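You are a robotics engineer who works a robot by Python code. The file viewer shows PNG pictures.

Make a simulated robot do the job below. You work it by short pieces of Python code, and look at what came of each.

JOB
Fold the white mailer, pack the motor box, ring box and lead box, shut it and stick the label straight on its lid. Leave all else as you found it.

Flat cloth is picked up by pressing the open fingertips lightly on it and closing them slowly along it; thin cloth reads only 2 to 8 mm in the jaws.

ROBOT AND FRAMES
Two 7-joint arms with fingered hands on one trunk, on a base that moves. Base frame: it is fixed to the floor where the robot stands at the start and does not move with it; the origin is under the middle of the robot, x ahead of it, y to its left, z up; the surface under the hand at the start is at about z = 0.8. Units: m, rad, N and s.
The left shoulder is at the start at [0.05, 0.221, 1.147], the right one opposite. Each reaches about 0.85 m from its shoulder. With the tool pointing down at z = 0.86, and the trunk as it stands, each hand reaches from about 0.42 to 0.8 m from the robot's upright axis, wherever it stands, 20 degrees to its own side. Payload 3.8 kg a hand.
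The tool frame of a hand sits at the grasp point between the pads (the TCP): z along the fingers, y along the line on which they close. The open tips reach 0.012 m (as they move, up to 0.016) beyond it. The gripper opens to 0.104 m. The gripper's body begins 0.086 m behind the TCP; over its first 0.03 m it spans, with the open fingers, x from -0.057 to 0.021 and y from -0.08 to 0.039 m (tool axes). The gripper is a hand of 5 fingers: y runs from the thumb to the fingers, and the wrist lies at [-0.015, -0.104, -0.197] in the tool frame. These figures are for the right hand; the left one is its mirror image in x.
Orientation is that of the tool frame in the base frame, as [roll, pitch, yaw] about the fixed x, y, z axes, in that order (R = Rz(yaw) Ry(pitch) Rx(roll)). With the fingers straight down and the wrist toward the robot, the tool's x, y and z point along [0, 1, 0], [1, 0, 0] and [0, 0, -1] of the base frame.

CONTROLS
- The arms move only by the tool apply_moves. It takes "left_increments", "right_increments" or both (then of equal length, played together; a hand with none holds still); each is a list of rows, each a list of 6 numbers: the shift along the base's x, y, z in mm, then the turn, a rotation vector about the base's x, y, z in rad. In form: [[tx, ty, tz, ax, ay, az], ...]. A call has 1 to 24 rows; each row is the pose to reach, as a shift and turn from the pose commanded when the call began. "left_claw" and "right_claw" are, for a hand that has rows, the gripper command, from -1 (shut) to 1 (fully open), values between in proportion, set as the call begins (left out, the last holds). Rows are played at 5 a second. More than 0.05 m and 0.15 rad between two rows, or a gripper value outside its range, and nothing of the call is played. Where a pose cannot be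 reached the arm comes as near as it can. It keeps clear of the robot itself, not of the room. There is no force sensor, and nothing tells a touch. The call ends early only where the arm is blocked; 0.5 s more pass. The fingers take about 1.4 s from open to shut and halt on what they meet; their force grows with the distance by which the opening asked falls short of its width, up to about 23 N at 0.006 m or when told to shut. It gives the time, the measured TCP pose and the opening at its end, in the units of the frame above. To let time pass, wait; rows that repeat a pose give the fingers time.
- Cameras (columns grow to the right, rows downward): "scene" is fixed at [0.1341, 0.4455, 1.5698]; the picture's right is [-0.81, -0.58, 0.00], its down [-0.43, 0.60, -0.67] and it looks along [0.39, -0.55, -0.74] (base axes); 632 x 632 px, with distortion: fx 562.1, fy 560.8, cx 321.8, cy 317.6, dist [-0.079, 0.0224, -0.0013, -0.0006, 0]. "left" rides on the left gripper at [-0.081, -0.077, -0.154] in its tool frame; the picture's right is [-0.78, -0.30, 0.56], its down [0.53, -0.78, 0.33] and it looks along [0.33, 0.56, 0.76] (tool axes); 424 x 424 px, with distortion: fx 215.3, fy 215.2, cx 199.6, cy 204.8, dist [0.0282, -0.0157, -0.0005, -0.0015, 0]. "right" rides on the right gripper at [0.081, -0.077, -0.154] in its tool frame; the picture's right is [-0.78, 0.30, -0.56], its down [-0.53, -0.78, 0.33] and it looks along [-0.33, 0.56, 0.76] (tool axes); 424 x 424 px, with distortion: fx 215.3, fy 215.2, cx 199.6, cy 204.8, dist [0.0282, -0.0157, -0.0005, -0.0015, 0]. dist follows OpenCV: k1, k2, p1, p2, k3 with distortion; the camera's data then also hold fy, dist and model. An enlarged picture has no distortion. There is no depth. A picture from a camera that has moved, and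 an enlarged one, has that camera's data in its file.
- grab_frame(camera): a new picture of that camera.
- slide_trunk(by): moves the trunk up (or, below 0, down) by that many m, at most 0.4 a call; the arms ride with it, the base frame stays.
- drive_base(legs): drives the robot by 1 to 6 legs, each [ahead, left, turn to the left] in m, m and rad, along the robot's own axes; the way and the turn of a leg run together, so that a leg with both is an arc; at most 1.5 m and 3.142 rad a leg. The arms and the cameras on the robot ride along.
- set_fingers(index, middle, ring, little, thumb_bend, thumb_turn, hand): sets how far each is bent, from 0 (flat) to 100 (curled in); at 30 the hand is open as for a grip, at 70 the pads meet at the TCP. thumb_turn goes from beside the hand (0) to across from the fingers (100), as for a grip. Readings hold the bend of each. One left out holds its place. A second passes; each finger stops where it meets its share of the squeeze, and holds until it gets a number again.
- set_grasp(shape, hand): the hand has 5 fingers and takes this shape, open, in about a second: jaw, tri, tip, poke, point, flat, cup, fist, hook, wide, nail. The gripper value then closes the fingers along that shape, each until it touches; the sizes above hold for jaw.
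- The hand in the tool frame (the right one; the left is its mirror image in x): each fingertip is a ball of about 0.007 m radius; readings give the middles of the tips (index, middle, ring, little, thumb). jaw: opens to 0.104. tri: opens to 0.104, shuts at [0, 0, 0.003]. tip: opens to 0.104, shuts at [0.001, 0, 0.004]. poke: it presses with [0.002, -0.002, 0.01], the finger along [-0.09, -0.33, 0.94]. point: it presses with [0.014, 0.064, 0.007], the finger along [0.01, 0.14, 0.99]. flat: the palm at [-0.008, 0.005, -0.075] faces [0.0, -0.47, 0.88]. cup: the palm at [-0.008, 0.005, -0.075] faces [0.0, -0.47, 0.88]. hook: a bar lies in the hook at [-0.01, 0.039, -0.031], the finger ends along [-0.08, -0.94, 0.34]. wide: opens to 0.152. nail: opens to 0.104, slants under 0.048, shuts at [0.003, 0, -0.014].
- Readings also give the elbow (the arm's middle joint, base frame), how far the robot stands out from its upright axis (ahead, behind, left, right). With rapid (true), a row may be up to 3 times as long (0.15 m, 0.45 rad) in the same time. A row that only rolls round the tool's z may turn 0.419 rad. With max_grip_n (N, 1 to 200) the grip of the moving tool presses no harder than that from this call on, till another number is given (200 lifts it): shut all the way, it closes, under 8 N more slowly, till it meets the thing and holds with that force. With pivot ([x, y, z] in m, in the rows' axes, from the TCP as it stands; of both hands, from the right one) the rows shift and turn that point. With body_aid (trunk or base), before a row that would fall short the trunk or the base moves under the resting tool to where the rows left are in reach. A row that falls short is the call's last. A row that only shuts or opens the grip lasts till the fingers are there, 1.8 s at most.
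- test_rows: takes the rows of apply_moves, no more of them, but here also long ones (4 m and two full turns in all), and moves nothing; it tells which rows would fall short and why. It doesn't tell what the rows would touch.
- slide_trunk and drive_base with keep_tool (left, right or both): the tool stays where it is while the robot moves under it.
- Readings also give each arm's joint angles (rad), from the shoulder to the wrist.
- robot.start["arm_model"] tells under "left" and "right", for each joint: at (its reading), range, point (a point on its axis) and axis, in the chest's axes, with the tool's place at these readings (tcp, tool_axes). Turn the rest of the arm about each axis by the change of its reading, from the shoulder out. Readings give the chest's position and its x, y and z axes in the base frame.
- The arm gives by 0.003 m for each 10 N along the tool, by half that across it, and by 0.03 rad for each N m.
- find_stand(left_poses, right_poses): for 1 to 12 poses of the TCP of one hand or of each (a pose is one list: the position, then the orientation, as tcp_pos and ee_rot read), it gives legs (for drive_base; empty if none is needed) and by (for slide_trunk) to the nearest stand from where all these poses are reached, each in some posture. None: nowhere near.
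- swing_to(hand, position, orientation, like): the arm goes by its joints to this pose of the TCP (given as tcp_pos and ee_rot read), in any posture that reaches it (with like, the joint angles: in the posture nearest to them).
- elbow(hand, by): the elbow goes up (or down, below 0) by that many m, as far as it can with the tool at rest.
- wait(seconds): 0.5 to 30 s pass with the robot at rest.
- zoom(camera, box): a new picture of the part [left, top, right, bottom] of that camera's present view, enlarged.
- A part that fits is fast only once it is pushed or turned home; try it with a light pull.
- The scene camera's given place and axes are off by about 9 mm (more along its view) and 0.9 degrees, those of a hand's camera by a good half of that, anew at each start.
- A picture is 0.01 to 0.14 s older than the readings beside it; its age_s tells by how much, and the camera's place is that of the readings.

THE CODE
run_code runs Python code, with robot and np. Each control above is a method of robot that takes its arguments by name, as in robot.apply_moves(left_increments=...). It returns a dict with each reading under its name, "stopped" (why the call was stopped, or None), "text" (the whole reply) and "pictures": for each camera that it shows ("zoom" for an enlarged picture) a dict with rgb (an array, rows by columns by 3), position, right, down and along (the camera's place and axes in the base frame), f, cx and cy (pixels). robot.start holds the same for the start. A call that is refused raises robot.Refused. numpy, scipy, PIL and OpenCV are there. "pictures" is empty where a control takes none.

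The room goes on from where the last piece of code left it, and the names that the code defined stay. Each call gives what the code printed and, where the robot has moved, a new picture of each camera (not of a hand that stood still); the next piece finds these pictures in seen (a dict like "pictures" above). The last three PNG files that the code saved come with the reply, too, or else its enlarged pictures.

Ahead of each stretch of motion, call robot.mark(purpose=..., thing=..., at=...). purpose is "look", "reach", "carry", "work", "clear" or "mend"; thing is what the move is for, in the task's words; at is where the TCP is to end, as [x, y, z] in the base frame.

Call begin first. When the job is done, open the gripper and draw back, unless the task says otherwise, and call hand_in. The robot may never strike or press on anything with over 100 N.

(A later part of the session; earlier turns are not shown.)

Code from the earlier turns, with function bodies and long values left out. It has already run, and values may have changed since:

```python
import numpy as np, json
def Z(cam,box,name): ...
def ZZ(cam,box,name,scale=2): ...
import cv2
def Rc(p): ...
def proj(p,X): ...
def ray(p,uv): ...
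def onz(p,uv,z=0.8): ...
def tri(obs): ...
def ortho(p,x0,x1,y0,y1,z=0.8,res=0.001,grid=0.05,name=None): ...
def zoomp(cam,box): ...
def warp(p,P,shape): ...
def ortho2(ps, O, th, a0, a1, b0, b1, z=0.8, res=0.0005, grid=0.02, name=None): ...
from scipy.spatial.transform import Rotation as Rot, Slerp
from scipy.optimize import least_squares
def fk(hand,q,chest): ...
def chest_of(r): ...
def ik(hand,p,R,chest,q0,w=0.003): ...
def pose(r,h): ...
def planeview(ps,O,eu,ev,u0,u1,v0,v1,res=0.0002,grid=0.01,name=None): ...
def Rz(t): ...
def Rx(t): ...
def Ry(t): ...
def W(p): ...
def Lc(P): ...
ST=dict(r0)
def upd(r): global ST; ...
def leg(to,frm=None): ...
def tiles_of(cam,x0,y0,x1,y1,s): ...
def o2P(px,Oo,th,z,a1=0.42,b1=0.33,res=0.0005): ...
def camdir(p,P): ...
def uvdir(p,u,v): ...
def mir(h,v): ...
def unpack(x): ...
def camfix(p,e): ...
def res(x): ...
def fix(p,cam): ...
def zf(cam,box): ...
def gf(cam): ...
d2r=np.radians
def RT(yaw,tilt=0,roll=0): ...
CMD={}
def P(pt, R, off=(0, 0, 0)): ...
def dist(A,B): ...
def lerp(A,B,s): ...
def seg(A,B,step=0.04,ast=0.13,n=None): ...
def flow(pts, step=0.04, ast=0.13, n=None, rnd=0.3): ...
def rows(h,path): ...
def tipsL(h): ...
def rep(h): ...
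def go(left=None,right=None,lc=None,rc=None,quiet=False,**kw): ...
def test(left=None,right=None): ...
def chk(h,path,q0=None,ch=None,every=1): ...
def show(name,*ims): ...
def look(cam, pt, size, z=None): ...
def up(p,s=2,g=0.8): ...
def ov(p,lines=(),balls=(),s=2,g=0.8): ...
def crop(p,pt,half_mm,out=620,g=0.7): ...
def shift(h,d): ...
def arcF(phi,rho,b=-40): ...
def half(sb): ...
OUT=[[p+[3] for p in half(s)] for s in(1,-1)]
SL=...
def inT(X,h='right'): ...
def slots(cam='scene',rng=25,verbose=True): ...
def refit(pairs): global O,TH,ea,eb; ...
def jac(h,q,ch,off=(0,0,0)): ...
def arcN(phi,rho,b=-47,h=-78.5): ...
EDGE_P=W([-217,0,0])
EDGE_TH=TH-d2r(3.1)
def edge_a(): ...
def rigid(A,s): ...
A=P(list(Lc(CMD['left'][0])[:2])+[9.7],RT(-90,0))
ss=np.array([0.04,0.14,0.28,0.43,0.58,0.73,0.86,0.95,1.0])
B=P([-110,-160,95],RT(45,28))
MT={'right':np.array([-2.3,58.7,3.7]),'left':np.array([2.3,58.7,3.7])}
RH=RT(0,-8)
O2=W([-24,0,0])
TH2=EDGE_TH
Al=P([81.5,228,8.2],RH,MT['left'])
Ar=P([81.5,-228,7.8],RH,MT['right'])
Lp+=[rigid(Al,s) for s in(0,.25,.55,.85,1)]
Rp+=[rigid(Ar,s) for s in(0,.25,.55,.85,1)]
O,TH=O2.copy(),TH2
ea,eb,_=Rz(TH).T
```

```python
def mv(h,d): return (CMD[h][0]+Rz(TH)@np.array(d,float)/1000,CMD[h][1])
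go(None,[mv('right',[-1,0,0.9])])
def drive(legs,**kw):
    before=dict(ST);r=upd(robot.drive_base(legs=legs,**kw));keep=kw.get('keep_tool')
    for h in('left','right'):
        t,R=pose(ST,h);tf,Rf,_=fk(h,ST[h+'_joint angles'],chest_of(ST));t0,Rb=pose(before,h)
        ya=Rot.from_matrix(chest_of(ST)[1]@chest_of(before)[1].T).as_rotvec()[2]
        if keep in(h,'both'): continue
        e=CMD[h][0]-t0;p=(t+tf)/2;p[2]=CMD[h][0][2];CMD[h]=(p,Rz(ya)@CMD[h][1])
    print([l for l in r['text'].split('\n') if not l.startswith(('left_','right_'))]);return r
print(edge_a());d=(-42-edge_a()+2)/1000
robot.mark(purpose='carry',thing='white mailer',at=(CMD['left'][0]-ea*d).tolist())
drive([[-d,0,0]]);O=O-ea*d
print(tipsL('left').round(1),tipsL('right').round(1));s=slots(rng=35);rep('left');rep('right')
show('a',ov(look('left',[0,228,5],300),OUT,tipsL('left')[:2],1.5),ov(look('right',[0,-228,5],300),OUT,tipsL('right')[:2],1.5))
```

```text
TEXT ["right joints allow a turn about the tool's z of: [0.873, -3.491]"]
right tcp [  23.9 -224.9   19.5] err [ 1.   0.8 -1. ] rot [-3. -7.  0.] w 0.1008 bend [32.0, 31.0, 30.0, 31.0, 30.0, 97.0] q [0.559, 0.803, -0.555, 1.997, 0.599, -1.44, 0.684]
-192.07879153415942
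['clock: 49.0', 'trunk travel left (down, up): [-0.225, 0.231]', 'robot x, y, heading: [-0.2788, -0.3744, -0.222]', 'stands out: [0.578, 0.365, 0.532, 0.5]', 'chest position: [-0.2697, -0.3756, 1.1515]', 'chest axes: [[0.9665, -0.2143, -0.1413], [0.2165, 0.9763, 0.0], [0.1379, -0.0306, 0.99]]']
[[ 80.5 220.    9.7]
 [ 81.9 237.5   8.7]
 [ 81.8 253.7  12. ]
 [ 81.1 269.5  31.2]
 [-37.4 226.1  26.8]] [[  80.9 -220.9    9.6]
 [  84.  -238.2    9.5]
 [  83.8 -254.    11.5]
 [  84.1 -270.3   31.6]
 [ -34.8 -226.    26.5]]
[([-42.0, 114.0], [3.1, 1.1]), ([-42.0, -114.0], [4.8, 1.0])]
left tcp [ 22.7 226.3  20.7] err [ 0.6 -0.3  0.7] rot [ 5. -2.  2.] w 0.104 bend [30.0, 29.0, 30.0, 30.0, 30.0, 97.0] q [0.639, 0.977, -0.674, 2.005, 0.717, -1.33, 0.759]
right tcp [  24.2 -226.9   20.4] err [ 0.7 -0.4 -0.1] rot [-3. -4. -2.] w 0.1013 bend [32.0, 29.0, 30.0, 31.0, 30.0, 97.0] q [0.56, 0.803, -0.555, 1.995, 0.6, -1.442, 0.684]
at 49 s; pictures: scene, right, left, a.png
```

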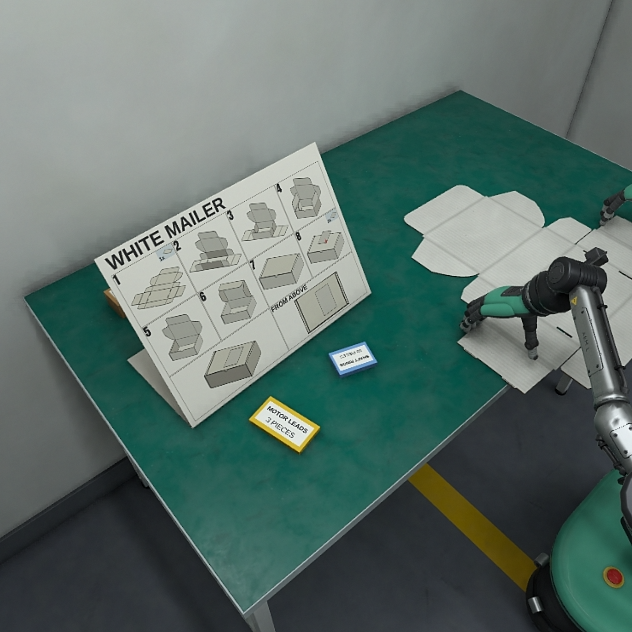

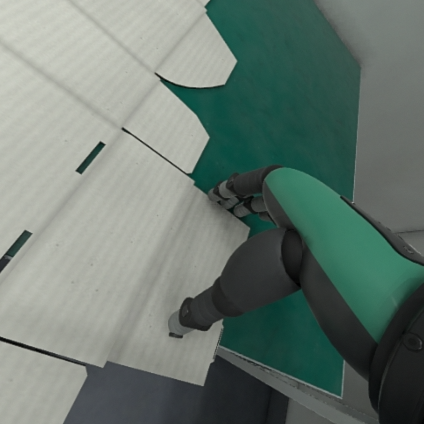

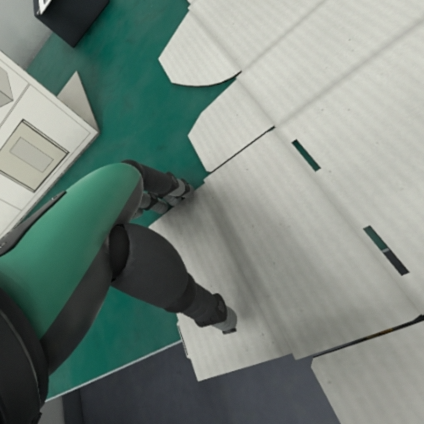

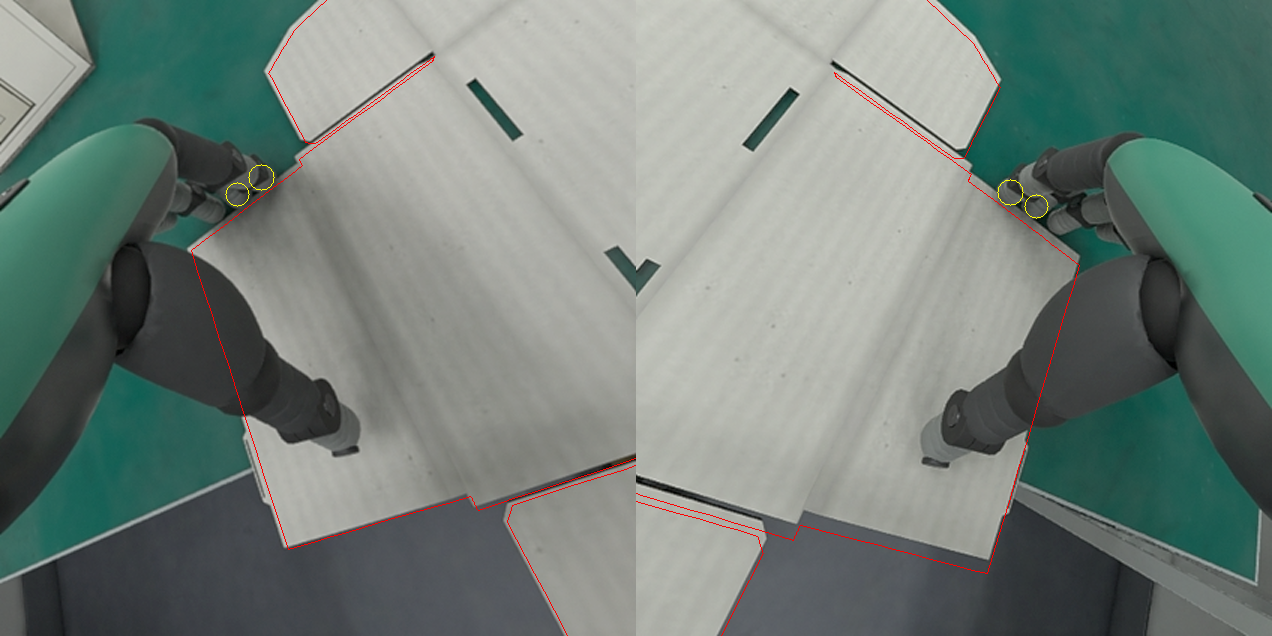

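```python
refit(s);print('edge',edge_a())
def T4(R=np.eye(3),t=(0,0,0)):
    M=np.eye(4);M[:3,:3]=R;M[:3,3]=t;return M
BX=dict(f=0,k=0,lid=0,tuck=0,efL=0,efR=0,ekL=0,ekR=0,dL=0,dR=0,sL=0,sR=0,pL=0,pR=0,iL=0,iR=0,tilt=0)
def panels(**kw):
    g=dict(BX);g.update(kw);r={k:d2r(v) for k,v in g.items()};e=edge_a()
    B=T4(t=(e,0,0))@T4(Ry(-r['tilt']))@T4(t=(-e,0,1.45));out={}
    def add(n,M,poly): out[n]=(M,np.array(poly,float))
    def rect(l,w): return [[0,-w],[l,-w],[l,w],[0,w]]
    add('base',B,[[-78.5,-122],[78.5,-122],[78.5,122],[-78.5,122]])
    def child(M,t,yaw,ang): return M@T4(Rz(d2r(yaw)),t)@T4(Ry(-ang))
    F=child(B,(-78.5,0,0),180,r['f']);add('f',F,rect(78.5,118.5))
    K=child(B,(78.5,0,0),0,r['k']);add('k',K,rect(77.5,118.5))
    Ld=child(K,(77.5,0,0),0,r['lid']);add('lid',Ld,rect(155,110.4))
    add('tuck',child(Ld,(155,0,0),0,r['tuck']),[[0,-105.5],[51,-105.5],[66,-99],[73,-84],[73,84],[66,99],[51,105.5],[0,105.5]])
    for S,sb in(('L',1),('R',-1)):
        ear=np.array([[0,3.5],[70,3.5],[74,7.5],[74,60.7],[49,73.2],[0,76.5]])
        add('ef'+S,child(F,(0,-sb*118.5,0),-sb*90,r['ef'+S]),ear*[1,sb])
        add('ek'+S,child(K,(0,sb*118.5,0),sb*90,r['ek'+S]),ear*[1,-sb])
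        add('d'+S,child(Ld,(0,sb*110.4,0),sb*90,r['d'+S]),np.array([[0,3],[12,5],[23,10],[34,19],[46,33],[57,49],[68.3,69],[68.3,125],[0,148]])*[1,-sb])
        Sd=child(B,(0,sb*122,0),sb*90,r['s'+S]);add('s'+S,Sd,rect(77.7,80.4))
        Sp=child(Sd,(77.7,0,0),0,r['p'+S]);add('p'+S,Sp,rect(7.6,76))
        add('i'+S,child(Sp,(7.6,0,0),0,r['i'+S]),[[0,-76],[74.6,-73.2],[74.6,73.2],[0,76]])
    return out
def wire(names=None,**kw):
    L=[]
    for n,(M,poly) in panels(**kw).items():
        if names is None or n in names:
            X=np.c_[poly,np.zeros(len(poly))]@M[:3,:3].T+M[:3,3];L.append(np.vstack([X,X[:1]]))
    return L
MCP=np.array([[12,30,-75],[-7,32,-79],[-26,27,-81],[-44,20,-83],[4,-27,-98.]]);LEN=[(42,24,17.5),(45,27,17.5),(43,26,17.5),(36,21,16),(49,33,24)]
def chain(i,tip):
    m=MCP[i];d=np.array(tip)-m;L=np.array(LEN[i]);D=np.linalg.norm(d)
    ks=np.linspace(0,2.2,80);ang=np.stack([0*ks,ks*(0.6 if i==4 else 1),ks*1.7],1);X=(L*np.cos(ang)).sum(1);Y=(L*np.sin(ang)).sum(1)
    j=np.argmin(abs(np.hypot(X,Y)-D));a=ang[j]-np.arctan2(Y[j],X[j]);u=d/D
    n=np.cross([1,0,0],u)*(-1 if i==4 else 1);n/=np.linalg.norm(n)
    pts=[m]
    for l,t in zip(L,a): pts.append(pts[-1]+l*(np.cos(t)*u+np.sin(t)*n))
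    pts[-1]=np.array(tip,float);return pts
def spheres(h,tips=None):
    tips=mir(h,np.array(tips if tips is not None else np.array(ST[h+'_fingertips'])*1000));S=[]
    for i,nm in enumerate(('index','middle','ring','little','thumb')):
        c=chain(i,tips[i]);rr=[15,12,9.5,8.5] if i==4 else[10,9,8.2,7.6]
        for k in range(3):
            for s in np.linspace(0,1,5)[:-1]: S.append((nm+str(k),c[k]*(1-s)+c[k+1]*s,rr[k]*(1-s)+rr[k+1]*s))
        S.append((nm+'T',c[3],rr[3]))
    for x,xm in((8,0),(-10,1),(-28,2),(-44,3)):
        for s in np.linspace(0.15,1,6): S.append(('palm',MCP[xm]*(1-s)+np.array([x*0.8-3,-45,-122])*s,13+4*s))
    for s in np.linspace(0.25,1,5): S.append(('wrist',np.array([-15,-50,-125])*(1-s)+np.array([-15,-104,-197])*s,40+12*(s>.9)))
    for s in np.linspace(0,1,5): S.append(('cam',np.array([20,-75,-165])*(1-s)+np.array([85,-84,-164])*s,12+10*(s>.9)))
    return [s[0] for s in S],mir(h,np.array([s[1] for s in S])),np.array([s[2] for s in S])
def pdist(X,M,poly):
    Y=(X-M[:3,3])@M[:3,:3];c=poly.astype(np.float32).reshape(-1,1,2)
    d=np.array([max(0,-cv2.pointPolygonTest(c,(float(y[0]),float(y[1])),True)) for y in Y]);return np.hypot(d,np.maximum(abs(Y[:,2])-1.45,0))
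def clear(h,A,sp=None,thr=8,other=None,**kw):
    nm,C,r=sp or spheres(h);X=Lc(C/1000@A[1].T+A[0]);o=[]
    for n,(M,poly) in panels(**kw).items():
        d=pdist(X,M,poly)-r;i=d.argmin()
        if d[i]<thr:o.append('%s:%s %.0f'%(n,nm[i],d[i]))
    d=np.hypot(np.maximum(edge_a()-X[:,0],0),np.maximum(X[:,2],0))-r;i=d.argmin()
    if d[i]<thr:o.append('table:%s %.0f'%(nm[i],d[i]))
    if other is not None:
        oh='left' if h=='right' else 'right';n2,C2,r2=other[1] or spheres(oh);Y=Lc(C2/1000@other[0][1].T+other[0][0])
        D=np.linalg.norm(X[:,None]-Y[None],axis=2)-r[:,None]-r2[None];i,j=np.unravel_index(D.argmin(),D.shape)
        if D[i,j]<thr+15:o.append('HAND %s-%s %.0f'%(nm[i],n2[j],D[i,j]))
    return o
TT={'right':np.array([0,-59.7,1.8]),'left':np.array([0,-59.7,1.8])}
Rf=RT(42,68);HL=P([28,50,8],RT(-90,-0.5))
def arcF(phi,rho,b=-60): return [-78.5-rho*np.cos(d2r(phi)),b,1.5+rho*np.sin(d2r(phi))]
for phi,th in((-22,0),(0,12),(30,40),(60,69),(82,90),(105,113),(117,125)):
    A=P(arcF(phi,64),Rf,TT['right']);print(phi,clear('right',A,f=th,other=(HL,None)),clear('left',HL,f=th))
Rp=flow([CMD['right'],P([-40,-215,75],RT(8,5)),P([-190,-120,45],RT(35,45),TT['right']),P([-180,-85,-24],Rf,TT['right']),P(arcF(-22,66),Rf,TT['right'])],step=0.045)
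print(len(Rp),[(i,c) for i,A in enumerate(Rp) for c in[clear('right',A)] if c]);chk('right',Rp+[P(arcF(f,64),Rf,TT['right']) for f in(30,80,117)],every=3);test(None,Rp+[P(arcF(f,64),Rf,TT['right']) for f in(30,80,117)])
```

```text
moved [4.  1.3] 0.44 O [ 0.187 -0.464  0.799] -11.77094938275974
edge -43.95448777536847
-22 ['f:thumb1 -4'] ['base:middleT -7', 'sL:thumbT 4', 'table:middleT -4']
0 ['f:thumb2 -5'] ['base:middleT -7', 'sL:thumbT 4', 'table:middleT -4']
30 ['f:thumbT 1'] ['base:middleT -7', 'sL:thumbT 4', 'table:middleT -4']
60 ['f:thumbT 0'] ['base:middleT -7', 'sL:thumbT 4', 'table:middleT -4']
82 ['f:thumbT -1'] ['base:middleT -7', 'sL:thumbT 4', 'table:middleT -4']
105 ['f:thumbT -1'] ['base:middleT -7', 'sL:thumbT 4', 'table:middleT -4']
117 ['f:thumbT -1'] ['base:middleT -7', 'sL:thumbT 4', 'table:middleT -4']
13 [(12, ['f:thumb1 -2'])]
0 [ 0.45  0.92 -0.48  2.19  0.6  -1.37  0.71] e0.0 elb [-350. -453.  175.] wr [-106. -244.  247.]
3 [ 0.09  1.2  -0.33  2.46  0.49 -0.89  0.83] e22.8 elb [-410. -498.  232.] wr [-190. -253.  235.]
6 [-0.58  0.99 -0.09  2.46 -0.39 -0.17  1.1 ] e43.1 elb [-517. -469.  204.] wr [-268. -263.  140.]
9 [-0.78  0.54 -0.12  2.44 -0.66  0.25  0.87] e0.0 elb [-614. -373.  171.] wr [-325. -234.   97.]
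12 [-0.51  0.3  -0.23  2.07 -0.61  0.61  0.71] e0.0 elb [-577. -308.  106.] wr [-279. -206.   10.]
15 [-0.16  0.49 -0.33  2.14 -0.59  0.28  0.97] e0.0 elb [-482. -356.   88.] wr [-189. -206.   92.]
right hand would fall short: row 4, 5, 6, 7, 8, 9, 10, 11, 12, 13, 14, 15 (row 4: joint 4 at its end (1 is at the shoulder); short by 0.015 m and 0.087 rad; another posture of the arm reaches the last pose; with body_aid the robot looks for a place from which the rows are in reach)
right fingertips at the last pose, as now bent (base frame): [[0.162, -0.484, 0.967], [0.171, -0.498, 0.97], [0.176, -0.513, 0.97], [0.168, -0.537, 0.974], [0.126, -0.511, 0.859]]
at 49 s; pictures: scene
```

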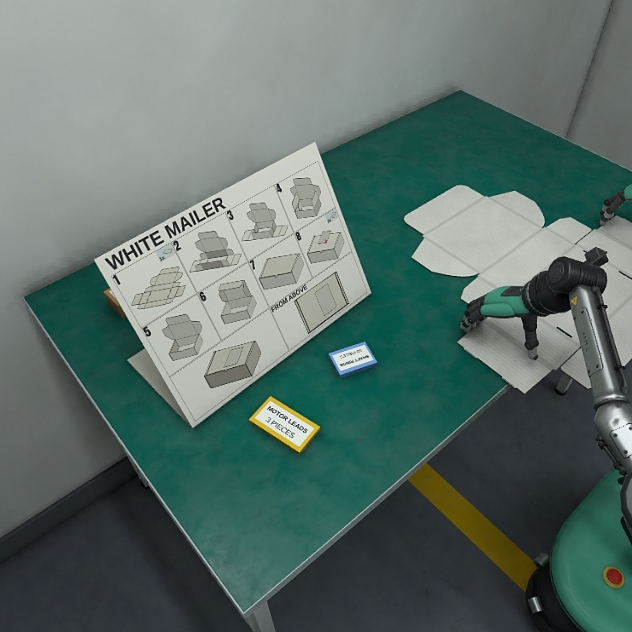

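```python
Rf=RT(45,66)
Rp=flow([CMD['right'],P([-50,-215,42],RT(8,3),TT['right']),P([-105,-190,40],RT(42,42),TT['right']),P([-188,-115,22],RT(46,62),TT['right']),P([-182,-85,-26],Rf,TT['right']),P(arcF(-25,70),Rf,TT['right'])],step=0.045)
Lp=flow([CMD['left'],P([22,215,48],RT(-8,-5)),P([28,60,35],RT(-85,-0.5)),P([28,50,18],RT(-90,-0.5))],n=len(Rp)-2)+[P([28,50,12],RT(-90,-0.5)),HL]
print(len(Rp),max(dist(a,b)[1] for a,b in zip(Lp,Lp[1:])),[(i,c) for i,A in enumerate(Rp) for c in[clear('right',A,other=(Lp[i],None))] if c])
fold=[P(arcF(f,r),Rf,TT['right']) for f,r in((-15,65),(-3,61),(12,59),(30,59),(50,60),(68,61),(84,62),(98,62),(108,62),(113,62))]
chk('right',Rp+fold,every=3);test(Lp+[HL]*10,Rp+fold)
```

```text
14 0.1340725257790044 [(13, ['f:thumb1 0'])]
0 [ 0.51  0.85 -0.53  2.09  0.58 -1.36  0.67] e0.0 elb [-334. -439.  165.] wr [ -82. -239.  236.]
3 [ 0.2   1.07 -0.39  2.31  0.53 -0.9   0.65] e0.0 elb [-396. -480.  199.] wr [-152. -260.  221.]
6 [-0.31  1.21 -0.07  2.38  0.4  -0.32  0.64] e0.0 elb [-452. -501.  239.] wr [-201. -294.  185.]
9 [-0.64  1.05  0.02  2.38  0.24  0.18  0.45] e0.0 elb [-513. -481.  223.] wr [-257. -298.  128.]
12 [-0.54  0.72 -0.36  2.14  0.03  0.58  0.23] e0.0 elb [-552. -411.  153.] wr [-309. -236.   17.]
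15 [-0.38  0.68 -0.43  2.16  0.02  0.44  0.28] e0.0 elb [-524. -401.  129.] wr [-270. -212.   38.]
18 [-0.32  0.72 -0.39  2.27  0.06  0.29  0.34] e0.0 elb [-507. -411.  131.] wr [-248. -212.   88.]
21 [-0.11  0.73 -0.44  2.21  0.09  0.22  0.41] e0.0 elb [-461. -413.  121.] wr [-201. -212.  103.]
23 [-0.04  0.72 -0.47  2.15  0.1   0.22  0.43] e0.0 elb [-447. -411.  117.] wr [-185. -212.   99.]
every row is in reach
left fingertips at the last pose, as now bent (base frame): [[0.207, -0.477, 0.805], [0.223, -0.482, 0.804], [0.24, -0.485, 0.808], [0.255, -0.485, 0.827], [0.237, -0.362, 0.807]]
right fingertips at the last pose, as now bent (base frame): [[0.158, -0.479, 0.965], [0.169, -0.493, 0.968], [0.175, -0.508, 0.968], [0.168, -0.531, 0.973], [0.121, -0.51, 0.859]]
at 49 s; pictures: scene
```

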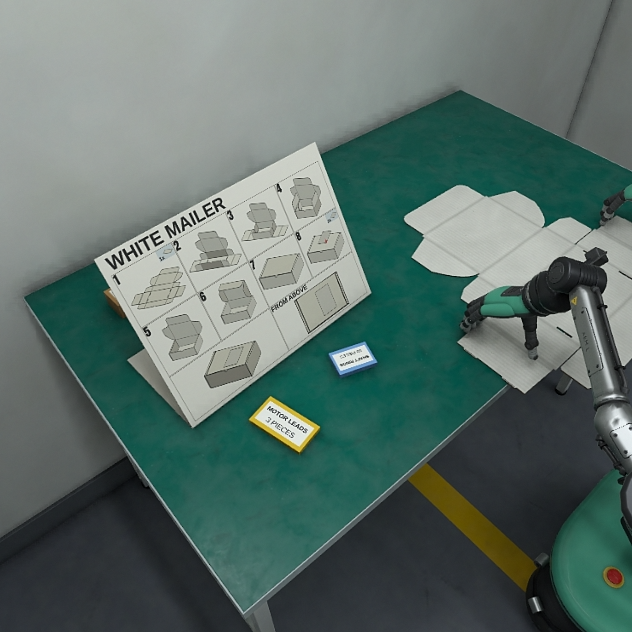

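```python
robot.mark(purpose='reach',thing='white mailer',at=Rp[-1][0].tolist())
go([mv('left',[1,0,9])]+Lp,[mv('right',[1,0,9])]+Rp)
print(tipsL('left').round(1),tipsL('right')[4])
robot.mark(purpose='work',thing='white mailer',at=fold[-1][0].tolist())
fold=[P(arcF(f,r),Rf,TT['right']) for f,r in((-15,65),(-3,61),(12,59),(30,59),(50,60),(68,61),(84,62),(96,62),(102,62))]
go(None,fold)
BX['f']=110
show('a',ov(gf('left'),wire(),[],1.5),ov(gf('right'),wire(),[],1.5))
```

```text
TEXT ["left joints allow a turn about the tool's z of: [2.269, -2.443]", "right joints allow a turn about the tool's z of: [1.047, -3.491]"]
left tcp [27.8 48.9 13.9] err [-0.2 -1.1  5.9] rot [-18. -11.  -2.] w 0.1032 bend [30.0, 30.0, 30.0, 30.0, 30.0, 97.0] q [0.925, 0.562, -0.862, 1.538, 1.414, -1.295, -0.911]
right tcp [-128.5  -42.5   27.2] err [-2.5  1.5  0. ] rot [ 5. -5. -3.] w 0.1011 bend [32.0, 30.0, 30.0, 31.0, 30.0, 97.0] q [-0.386, 0.616, -0.436, 2.061, -0.061, 0.518, 0.311]
[[ 21.4 -10.   11.5]
 [ 37.8  -9.9  12.1]
 [ 55.1 -11.   14.2]
 [ 70.8  -7.5  33.1]
 [ 27.8 109.1  11.1]] [-144.413  -57.558  -28.048]
TEXT ["right joints allow a turn about the tool's z of: [0.873, -4.538]"]
right tcp [-51.4 -43.3 117.4] err [-1.8  0.7 -0. ] rot [ 2.  5. -3.] w 0.0941 bend [32.0, 30.0, 30.0, 31.0, 35.0, 97.0] q [-0.108, 0.705, -0.44, 2.196, 0.03, 0.213, 0.471]
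at 55 s; pictures: scene, right, left, a.png
```

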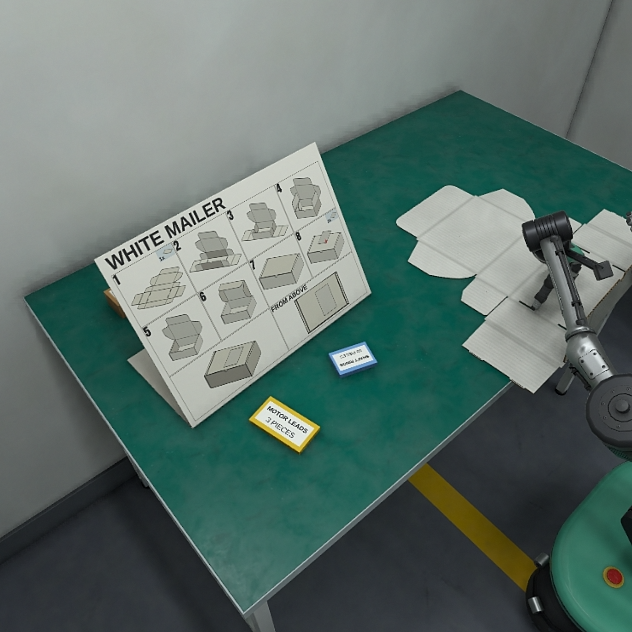

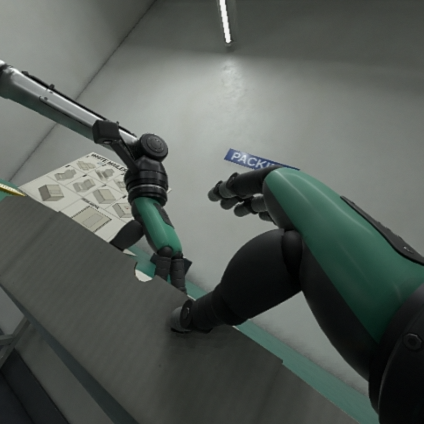

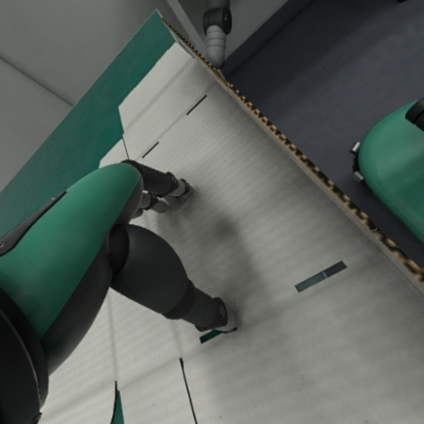

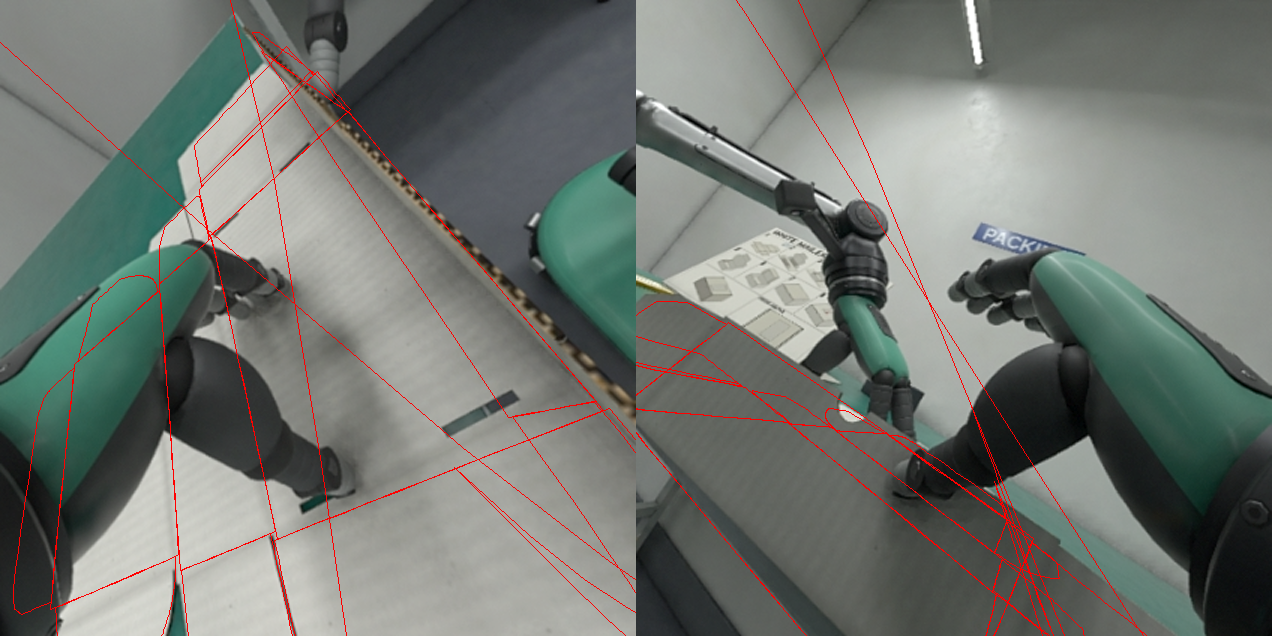

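```python
_proj=proj
def proj(p,X):
    u=_proj(p,X);c=(np.atleast_2d(np.array(X,float))-p['position'])@Rc(p).T
    u[np.hypot(c[:,0],c[:,1])>1.6*np.abs(c[:,2])]=-1e4;return u
from scipy.spatial import cKDTree
def flatfit(names,cams=('scene',),apply=True,rng=(-170,400,-310,310)):
    pts=[]
    for cam in cams:
        ps=[gf(cam)]
        if cam=='scene': ps+=[zf('scene',[x,y,x+130,y+130]) for x in(385,502) for y in(165,275)]
        im=ortho2(ps,O,TH,rng[0]/1000,rng[1]/1000,rng[2]/1000,rng[3]/1000,z=O[2]+0.0029,res=0.0005,grid=0).astype(int)
        wh=((im[...,0]>105)&(abs(im[...,0]-im[...,1])<22)).astype(np.uint8);gr=((im[...,1]-im[...,0])>30).astype(np.uint8)
        bd=(wh-cv2.erode(wh,np.ones((3,3),np.uint8)))&cv2.dilate(gr,np.ones((15,15),np.uint8));r,c=np.nonzero(bd)
        pts.append(np.c_[rng[1]-r*0.5,rng[3]-c*0.5])
    Q=np.vstack(pts)[::3];M=np.vstack([np.linspace(w[i,:2],w[i+1,:2],int(np.linalg.norm(w[i]-w[i+1])*3)+2) for w in wire(names) for i in range(len(w)-1)]);tr=cKDTree(M)
    x=np.zeros(3)
    for sc in(15,6,2,1):
        f=lambda x:tr.query((Q-x[:2])@Rz(x[2]/200)[:2,:2])[0]
        x=least_squares(f,x,loss='cauchy',f_scale=sc,diff_step=None,x_scale=1.0).x
    d=f(x);print('flatfit',x[:2].round(1),np.degrees(x[2]/200).round(2),'inl',(d<1.5).sum(),'of',len(d))
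    if apply:
        A=np.array([[100,0],[-100,0.]]);refit(list(zip(A,A@Rz(x[2]/200)[:2,:2].T+x[:2])))
flatfit(['k','lid','tuck','dL','dR','ekL','ekR','sL','iL','sR','iR'],rng=(-40,400,-310,310));slots();print(edge_a())
def angle_of(cam,uv,p,hinge_a,r):
    pass
pl=gf('left');ims=[]
for f in(100,):
    ims.append(ov(pl,wire(['f','efL','efR','sR','base'],f=f),[],2));ims.append(ov(gf('right'),wire(['f','efL','efR'],f=f),[],2))
show('a',ims[0]);show('b',ims[1]);print(tipsL('right')[4]);rep('left');print(tipsL('left'))
```

```text
flatfit [10.3 -5.8] 3.91 inl 987 of 1285
moved [10.3 -5.8] 3.91 O [ 0.196 -0.471  0.799] -7.859911481186244
[]
-54.26936209698216
[-80.642 -47.363  63.834]
left tcp [23.2 53.  14.8] err [ 1.7 -1.5  6.8] rot [-26. -13.   6.] w 0.096 bend [30.0, 29.0, 30.0, 30.0, 36.0, 97.0] q [0.923, 0.562, -0.86, 1.538, 1.412, -1.29, -0.908]
[[ 13.276  -5.304  12.782]
 [ 29.338  -8.217  12.156]
 [ 46.814  -8.344  15.603]
 [ 62.624  -5.704  34.582]
 [ 25.441 111.773  12.204]]
at 61 s; pictures: a.png, b.png
```

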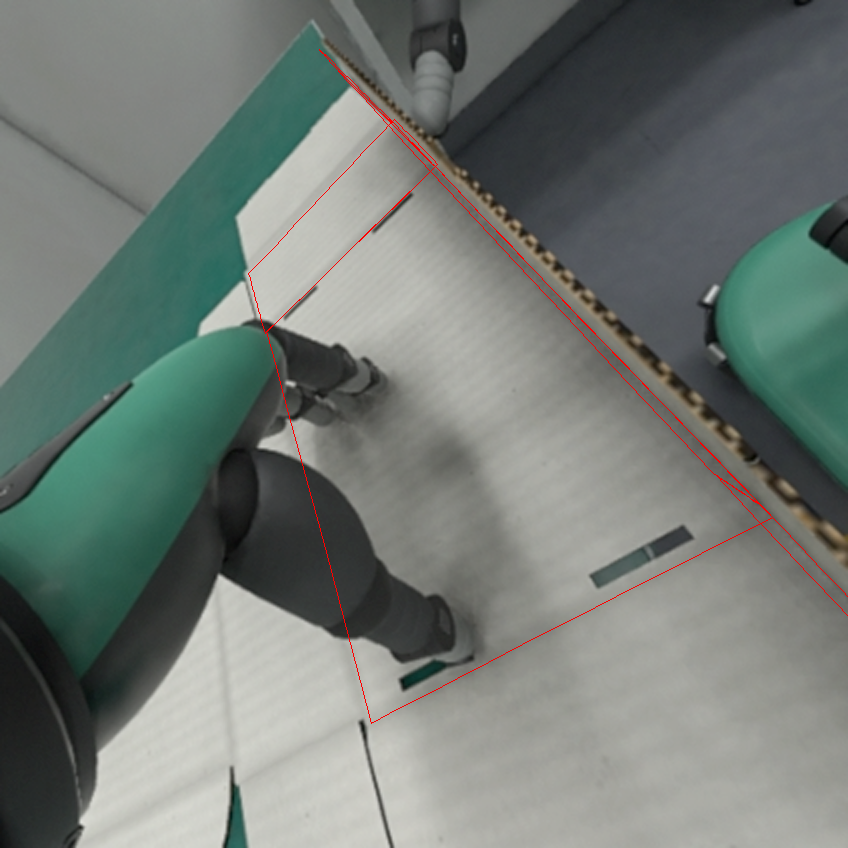

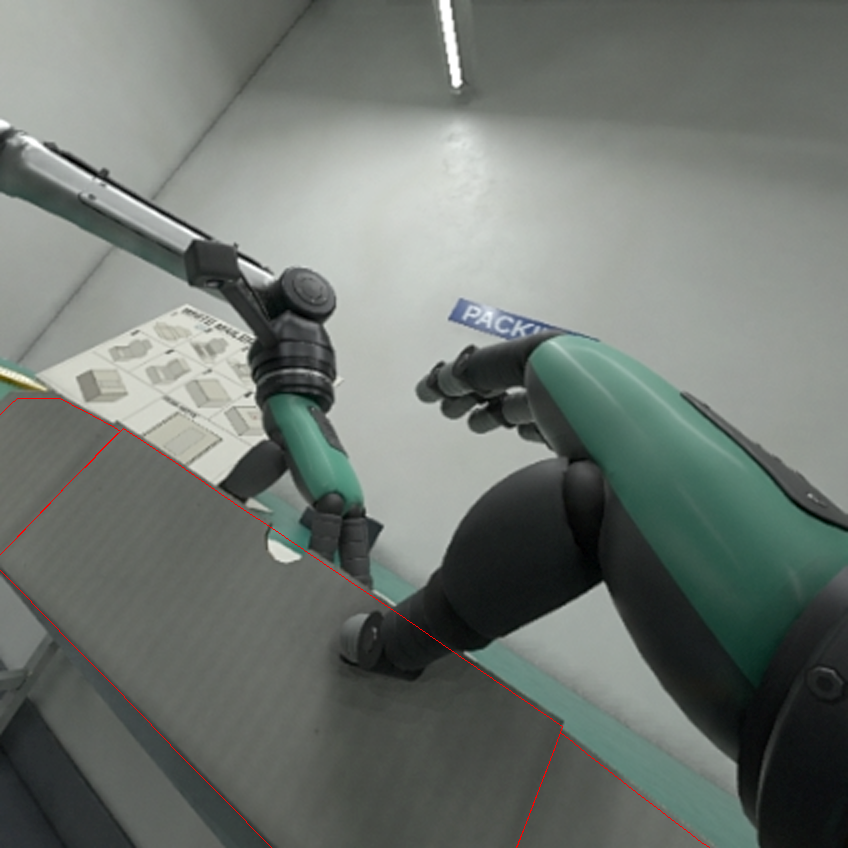

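```python
robot.mark(purpose='work',thing='white mailer',at=P(arcF(55,62,-45),Rf,TT['right'])[0].tolist())
Rf=CMD['right'][1]
go([P(Lc(CMD['left'][0])*[1,1,0]+[0,0,6.5],Rz(0)@CMD['left'][1]@Rx(d2r(2.2)))],[P(arcF(f,63,-47),Rf,TT['right']) for f in(80,66,55)])
flatfit(['k','lid','tuck','dL','dR','ekL','ekR','sL','iL','sR','iR'],rng=(-40,400,-310,310))
def edge_angle(p,uv,ha,r,sgn=-1):
    # angle of a wall hinged at a=ha whose top edge (radius r) is seen at pixel uv
    d=ray(p,uv)[0]@Rz(TH);c=Lc(p['position']);o=np.array([c[0]-ha,c[2]-1.45]);v=d[[0,2]]
    ts=np.roots([v@v,2*o@v,o@o-r*r]);return [(round(float(np.degrees(np.arctan2((o+t*v)[1],sgn*(o+t*v)[0]))),1),round(float(c[1]+t*d[1]))) for t in ts if np.isreal(t)]
pl=gf('left');show('a',ov(pl,wire(['f','efL','efR'],f=90)+wire(['f'],f=70),[],2));print(tipsL('right')[4],tipsL('left'))
```

```text
TEXT ["left joints allow a turn about the tool's z of: [2.269, -1.92]", "right joints allow a turn about the tool's z of: [0.873, -3.491]"]
left tcp [23.2 52.4 15.8] err [ 1.7 -2.1  9.3] rot [-39. -15.   2.] w 0.0975 bend [30.0, 30.0, 30.0, 30.0, 35.0, 97.0] q [0.937, 0.555, -0.873, 1.539, 1.395, -1.302, -0.89]
right tcp [-99.7 -32.9 107.2] err [-2.2 -0.8 -1.2] rot [ 4. -5. -3.] w 0.0897 bend [32.0, 30.0, 30.0, 31.0, 38.0, 97.0] q [-0.264, 0.7, -0.394, 2.253, 0.007, 0.269, 0.412]
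flatfit [0.3 0.4] 0.0 inl 967 of 1291
moved [0.3 0.4] 0.0 O [ 0.196 -0.471  0.799] -7.856171653611065
[-115.703  -47.671   56.801] [[ 12.779  -6.214  12.223]
 [ 30.06   -7.44   11.034]
 [ 46.292  -9.449  15.12 ]
 [ 62.022  -7.361  34.234]
 [ 26.457 112.029  14.27 ]]
at 65 s; pictures: scene, right, a.png
```

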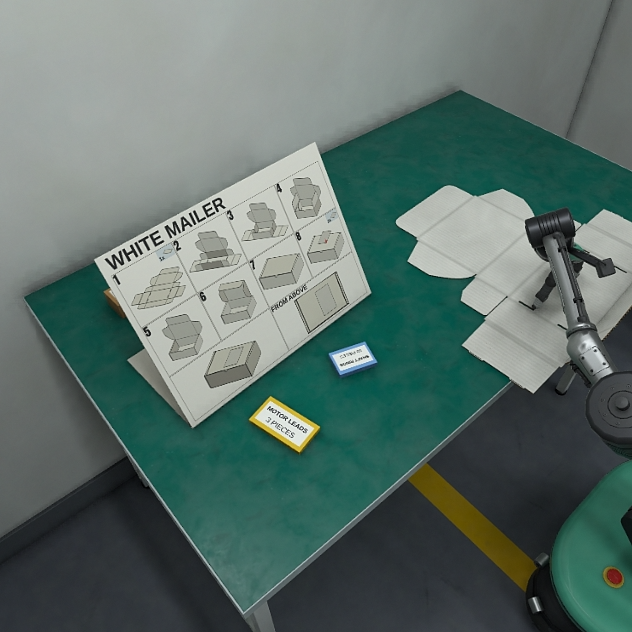

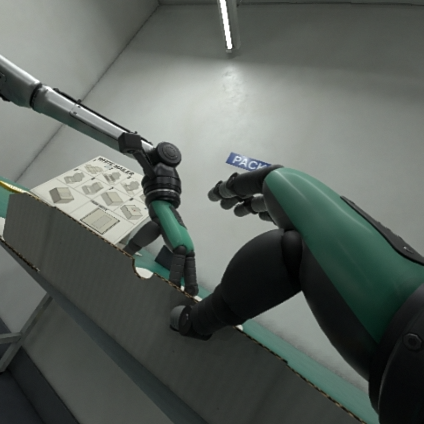

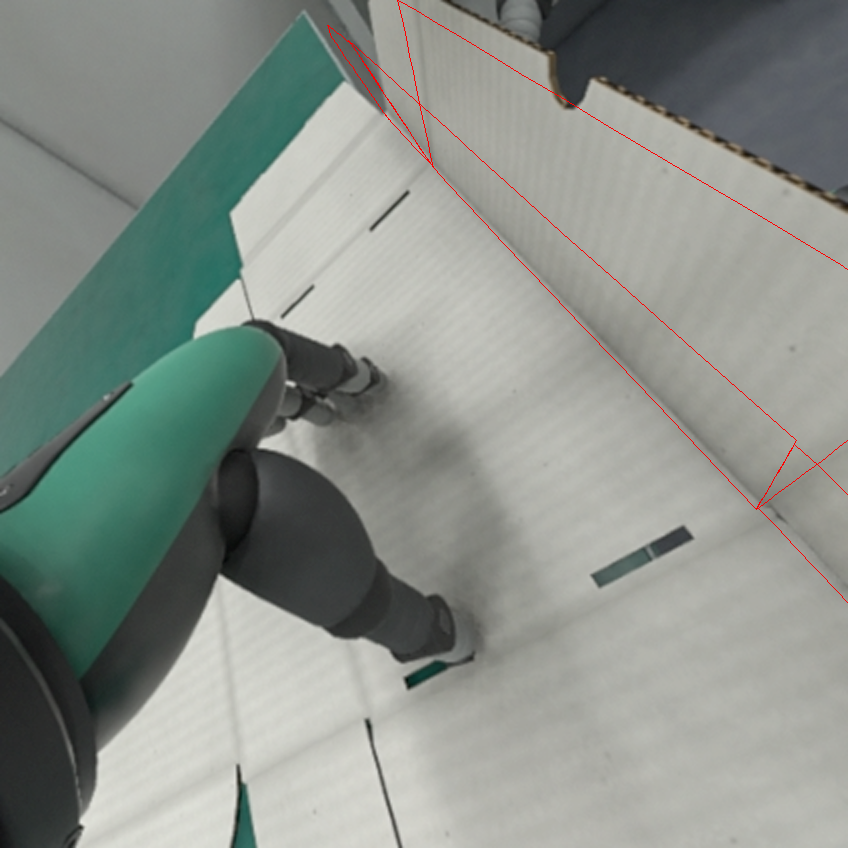

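```python
print(edge_angle(pl,[700/2,125/2],-78.5,78.5))
go(None,[P(arcF(f,r,-47),Rf,TT['right']) for f,r in((42,66),(30,70),(22,74))])
pl=gf('left');pr=gf('right');show('a',ov(pl,wire(['f'],f=60)+wire(['f'],f=40),[],1.5),ov(pr,wire(['f'],f=60)+wire(['f'],f=40),[],1.5));print(tipsL('right')[4])
```

```text
[(6.1, -3), (59.0, 47)]
TEXT ["right joints allow a turn about the tool's z of: [1.047, -2.793]"]
right tcp [-131.9  -32.4   84.8] err [-1.9 -0.3  0.3] rot [ 2. -3. -4.] w 0.1007 bend [32.0, 30.0, 30.0, 31.0, 30.0, 97.0] q [-0.398, 0.682, -0.379, 2.244, -0.017, 0.367, 0.347]
[-148.208  -46.851   29.794]
at 68 s; pictures: scene, right, a.png
```

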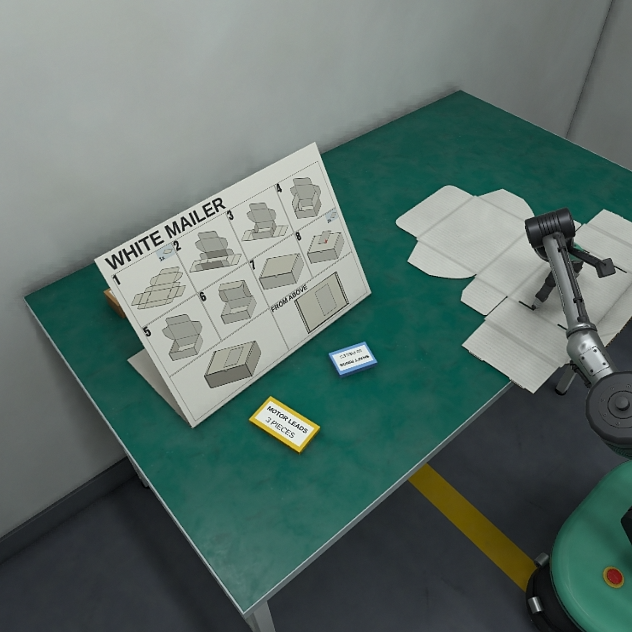

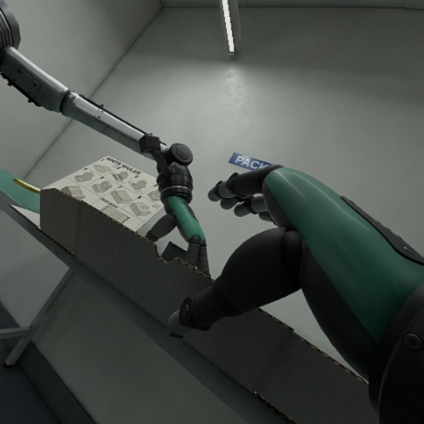

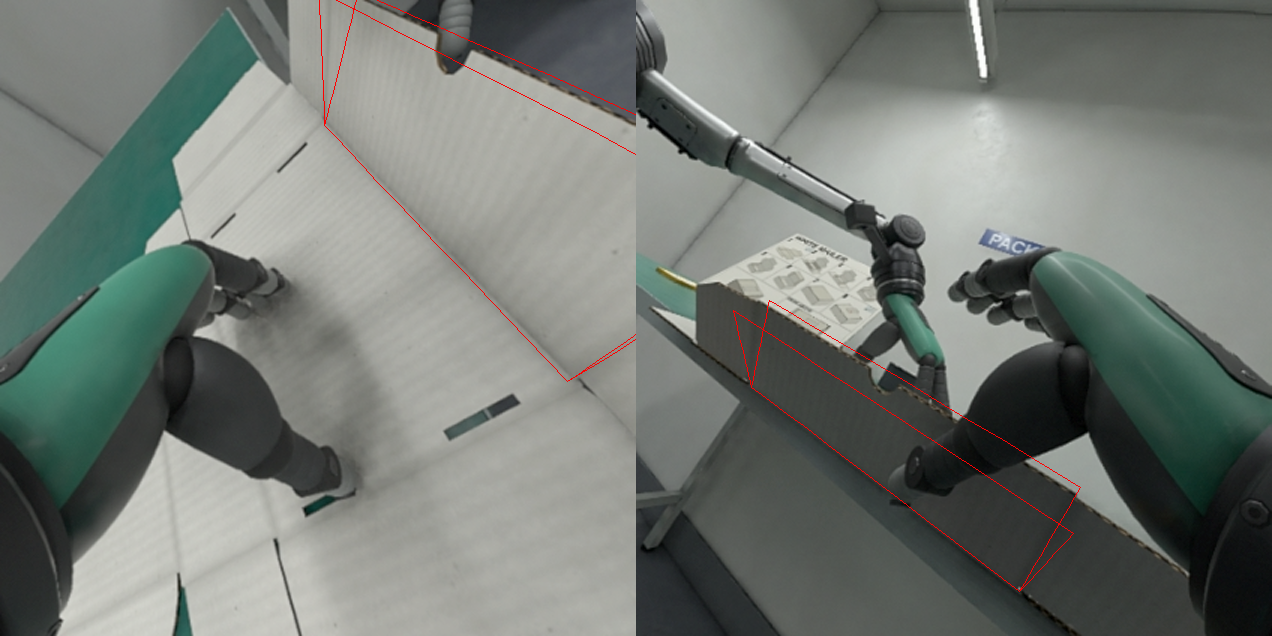

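```python
print(edge_angle(pl,[560/1.5,85/1.5],-80,78),edge_angle(pr,[(1030-636)/1.5,465/1.5],-80,78))
shift('right',[-1.8,-0.3,0])
def arcF(phi,rho,b=-25): return [-80-rho*np.cos(d2r(phi)),b,1.5+rho*np.sin(d2r(phi))]
fold=[P(arcF(f,r,b),Rf,TT['right']) for f,r,b in((38,66,-34),(52,63,-27),(75,62,-25),(98,62,-25),(115,62,-25),(123,62,-25))]
print(clear('right',fold[-1],f=132,other=(CMD['left'],None)),clear('left',CMD['left'],f=132))
robot.mark(purpose='work',thing='white mailer',at=fold[-1][0].tolist())
go(None,fold);pl1=gf('left');print(tipsL('right')[4],ST['clock'])
go(None,[P(arcF(f,r),Rf,TT['right']) for f,r in((105,63),(85,64),(62,66))])
flatfit(['k','lid','tuck','dL','dR','ekL','ekR','sL','iL','sR','iR'],rng=(-40,400,-310,310))
pl=gf('left');show('a',ov(pl1,wire(['f'],f=130),[],1.5),ov(pl,wire(['f'],f=90)+wire(['f'],f=75),[],1.5));print(tipsL('right')[4],ST['clock'])
```

```text
[(20.9, 23), (49.2, 47)] [(129.9, -101), (55.8, -93)]
['f:thumbT 1'] ['base:indexT -8', 'sL:thumbT 1', 'table:middleT -8']
TEXT ["right joints allow a turn about the tool's z of: [0.873, -4.712]"]
right tcp [-30.4  -9.6 109.6] err [-1.2  0.5  0.8] rot [ 2.  5. -1.] w 0.0996 bend [32.0, 30.0, 30.0, 31.0, 31.0, 97.0] q [0.059, 0.621, -0.552, 2.075, 0.023, 0.178, 0.464]
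[-47.868 -23.164  55.492] 70.0
TEXT ["right joints allow a turn about the tool's z of: [0.873, -4.712]"]
right tcp [-92.2  -9.8 115.8] err [1.8 0.3 0.8] rot [ 4. -4. -5.] w 0.0956 bend [32.0, 30.0, 30.0, 31.0, 34.0, 96.0] q [-0.194, 0.648, -0.466, 2.251, -0.005, 0.199, 0.386]
flatfit [-0.1 -0. ] 0.01 inl 964 of 1280
moved [-0.1 -0. ] 0.01 O [ 0.196 -0.471  0.799] -7.849443584765577
[-107.814  -26.342   59.932] 71.3
at 74 s; pictures: scene, right, a.png
```

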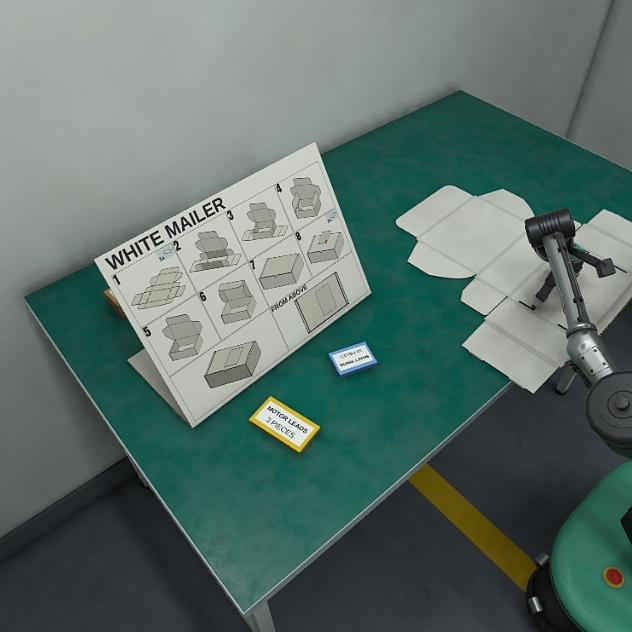

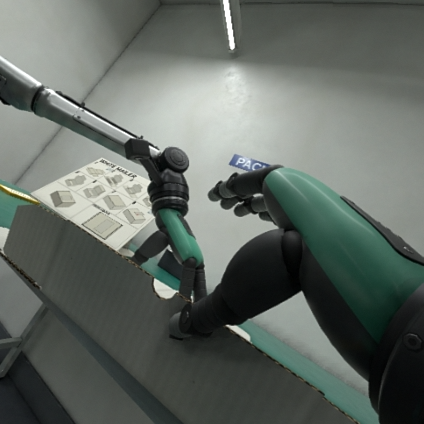

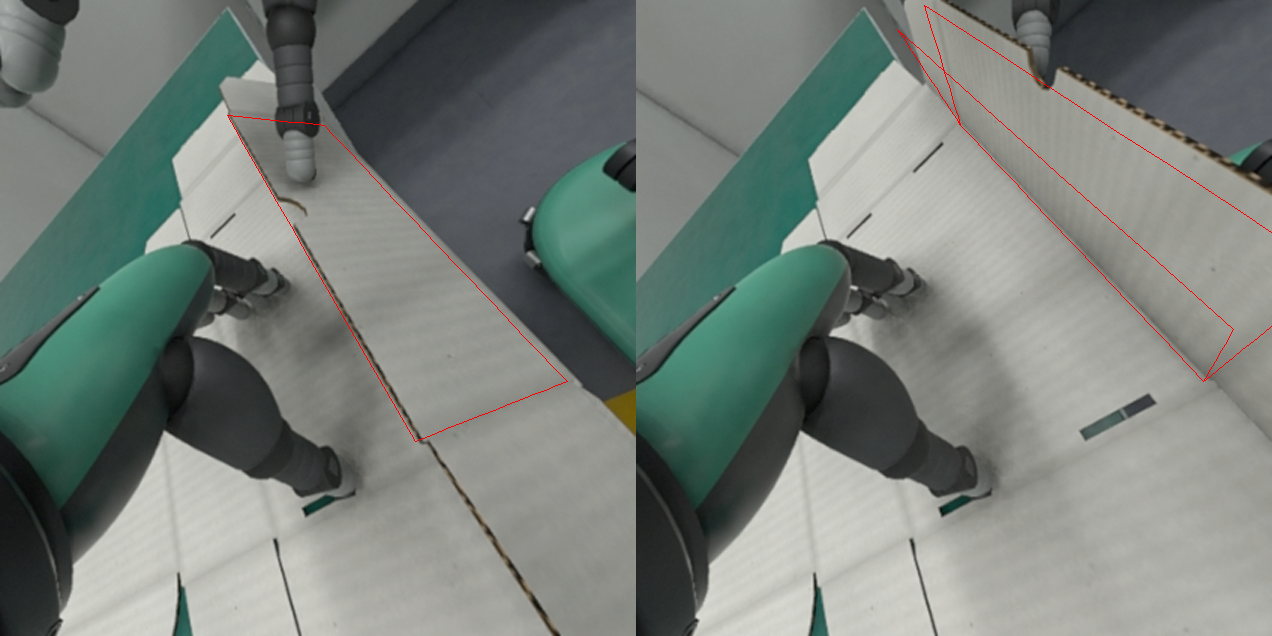

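```python
pr=gf('right');p2=look('right',[-100,-25,60],90);p3=look('left',[-100,-10,68],60)
show('a',ov(pr,wire(['f'],f=72),[],1.5),ov(p2,wire(['f'],f=72),[],1.5));show('b',ov(p3,wire(['f'],f=72),[tipsL('right')[4]],1.5),ov(look('left',[-60,115,3],90),wire(['f','base'],f=72)+SL,[],1.5))
print(edge_angle(pl,[(1150-636)/1.5,118/1.5],-78.5,78.5));rep('left')
```

```text
[(-9.2, -11), (67.9, 56)]
left tcp [22.6 52.2 15.8] err [ 1.3 -1.9  9.3] rot [-38. -13.   1.] w 0.0975 bend [30.0, 30.0, 30.0, 30.0, 35.0, 97.0] q [0.937, 0.555, -0.873, 1.539, 1.395, -1.304, -0.892]
at 78 s; pictures: a.png, b.png
```

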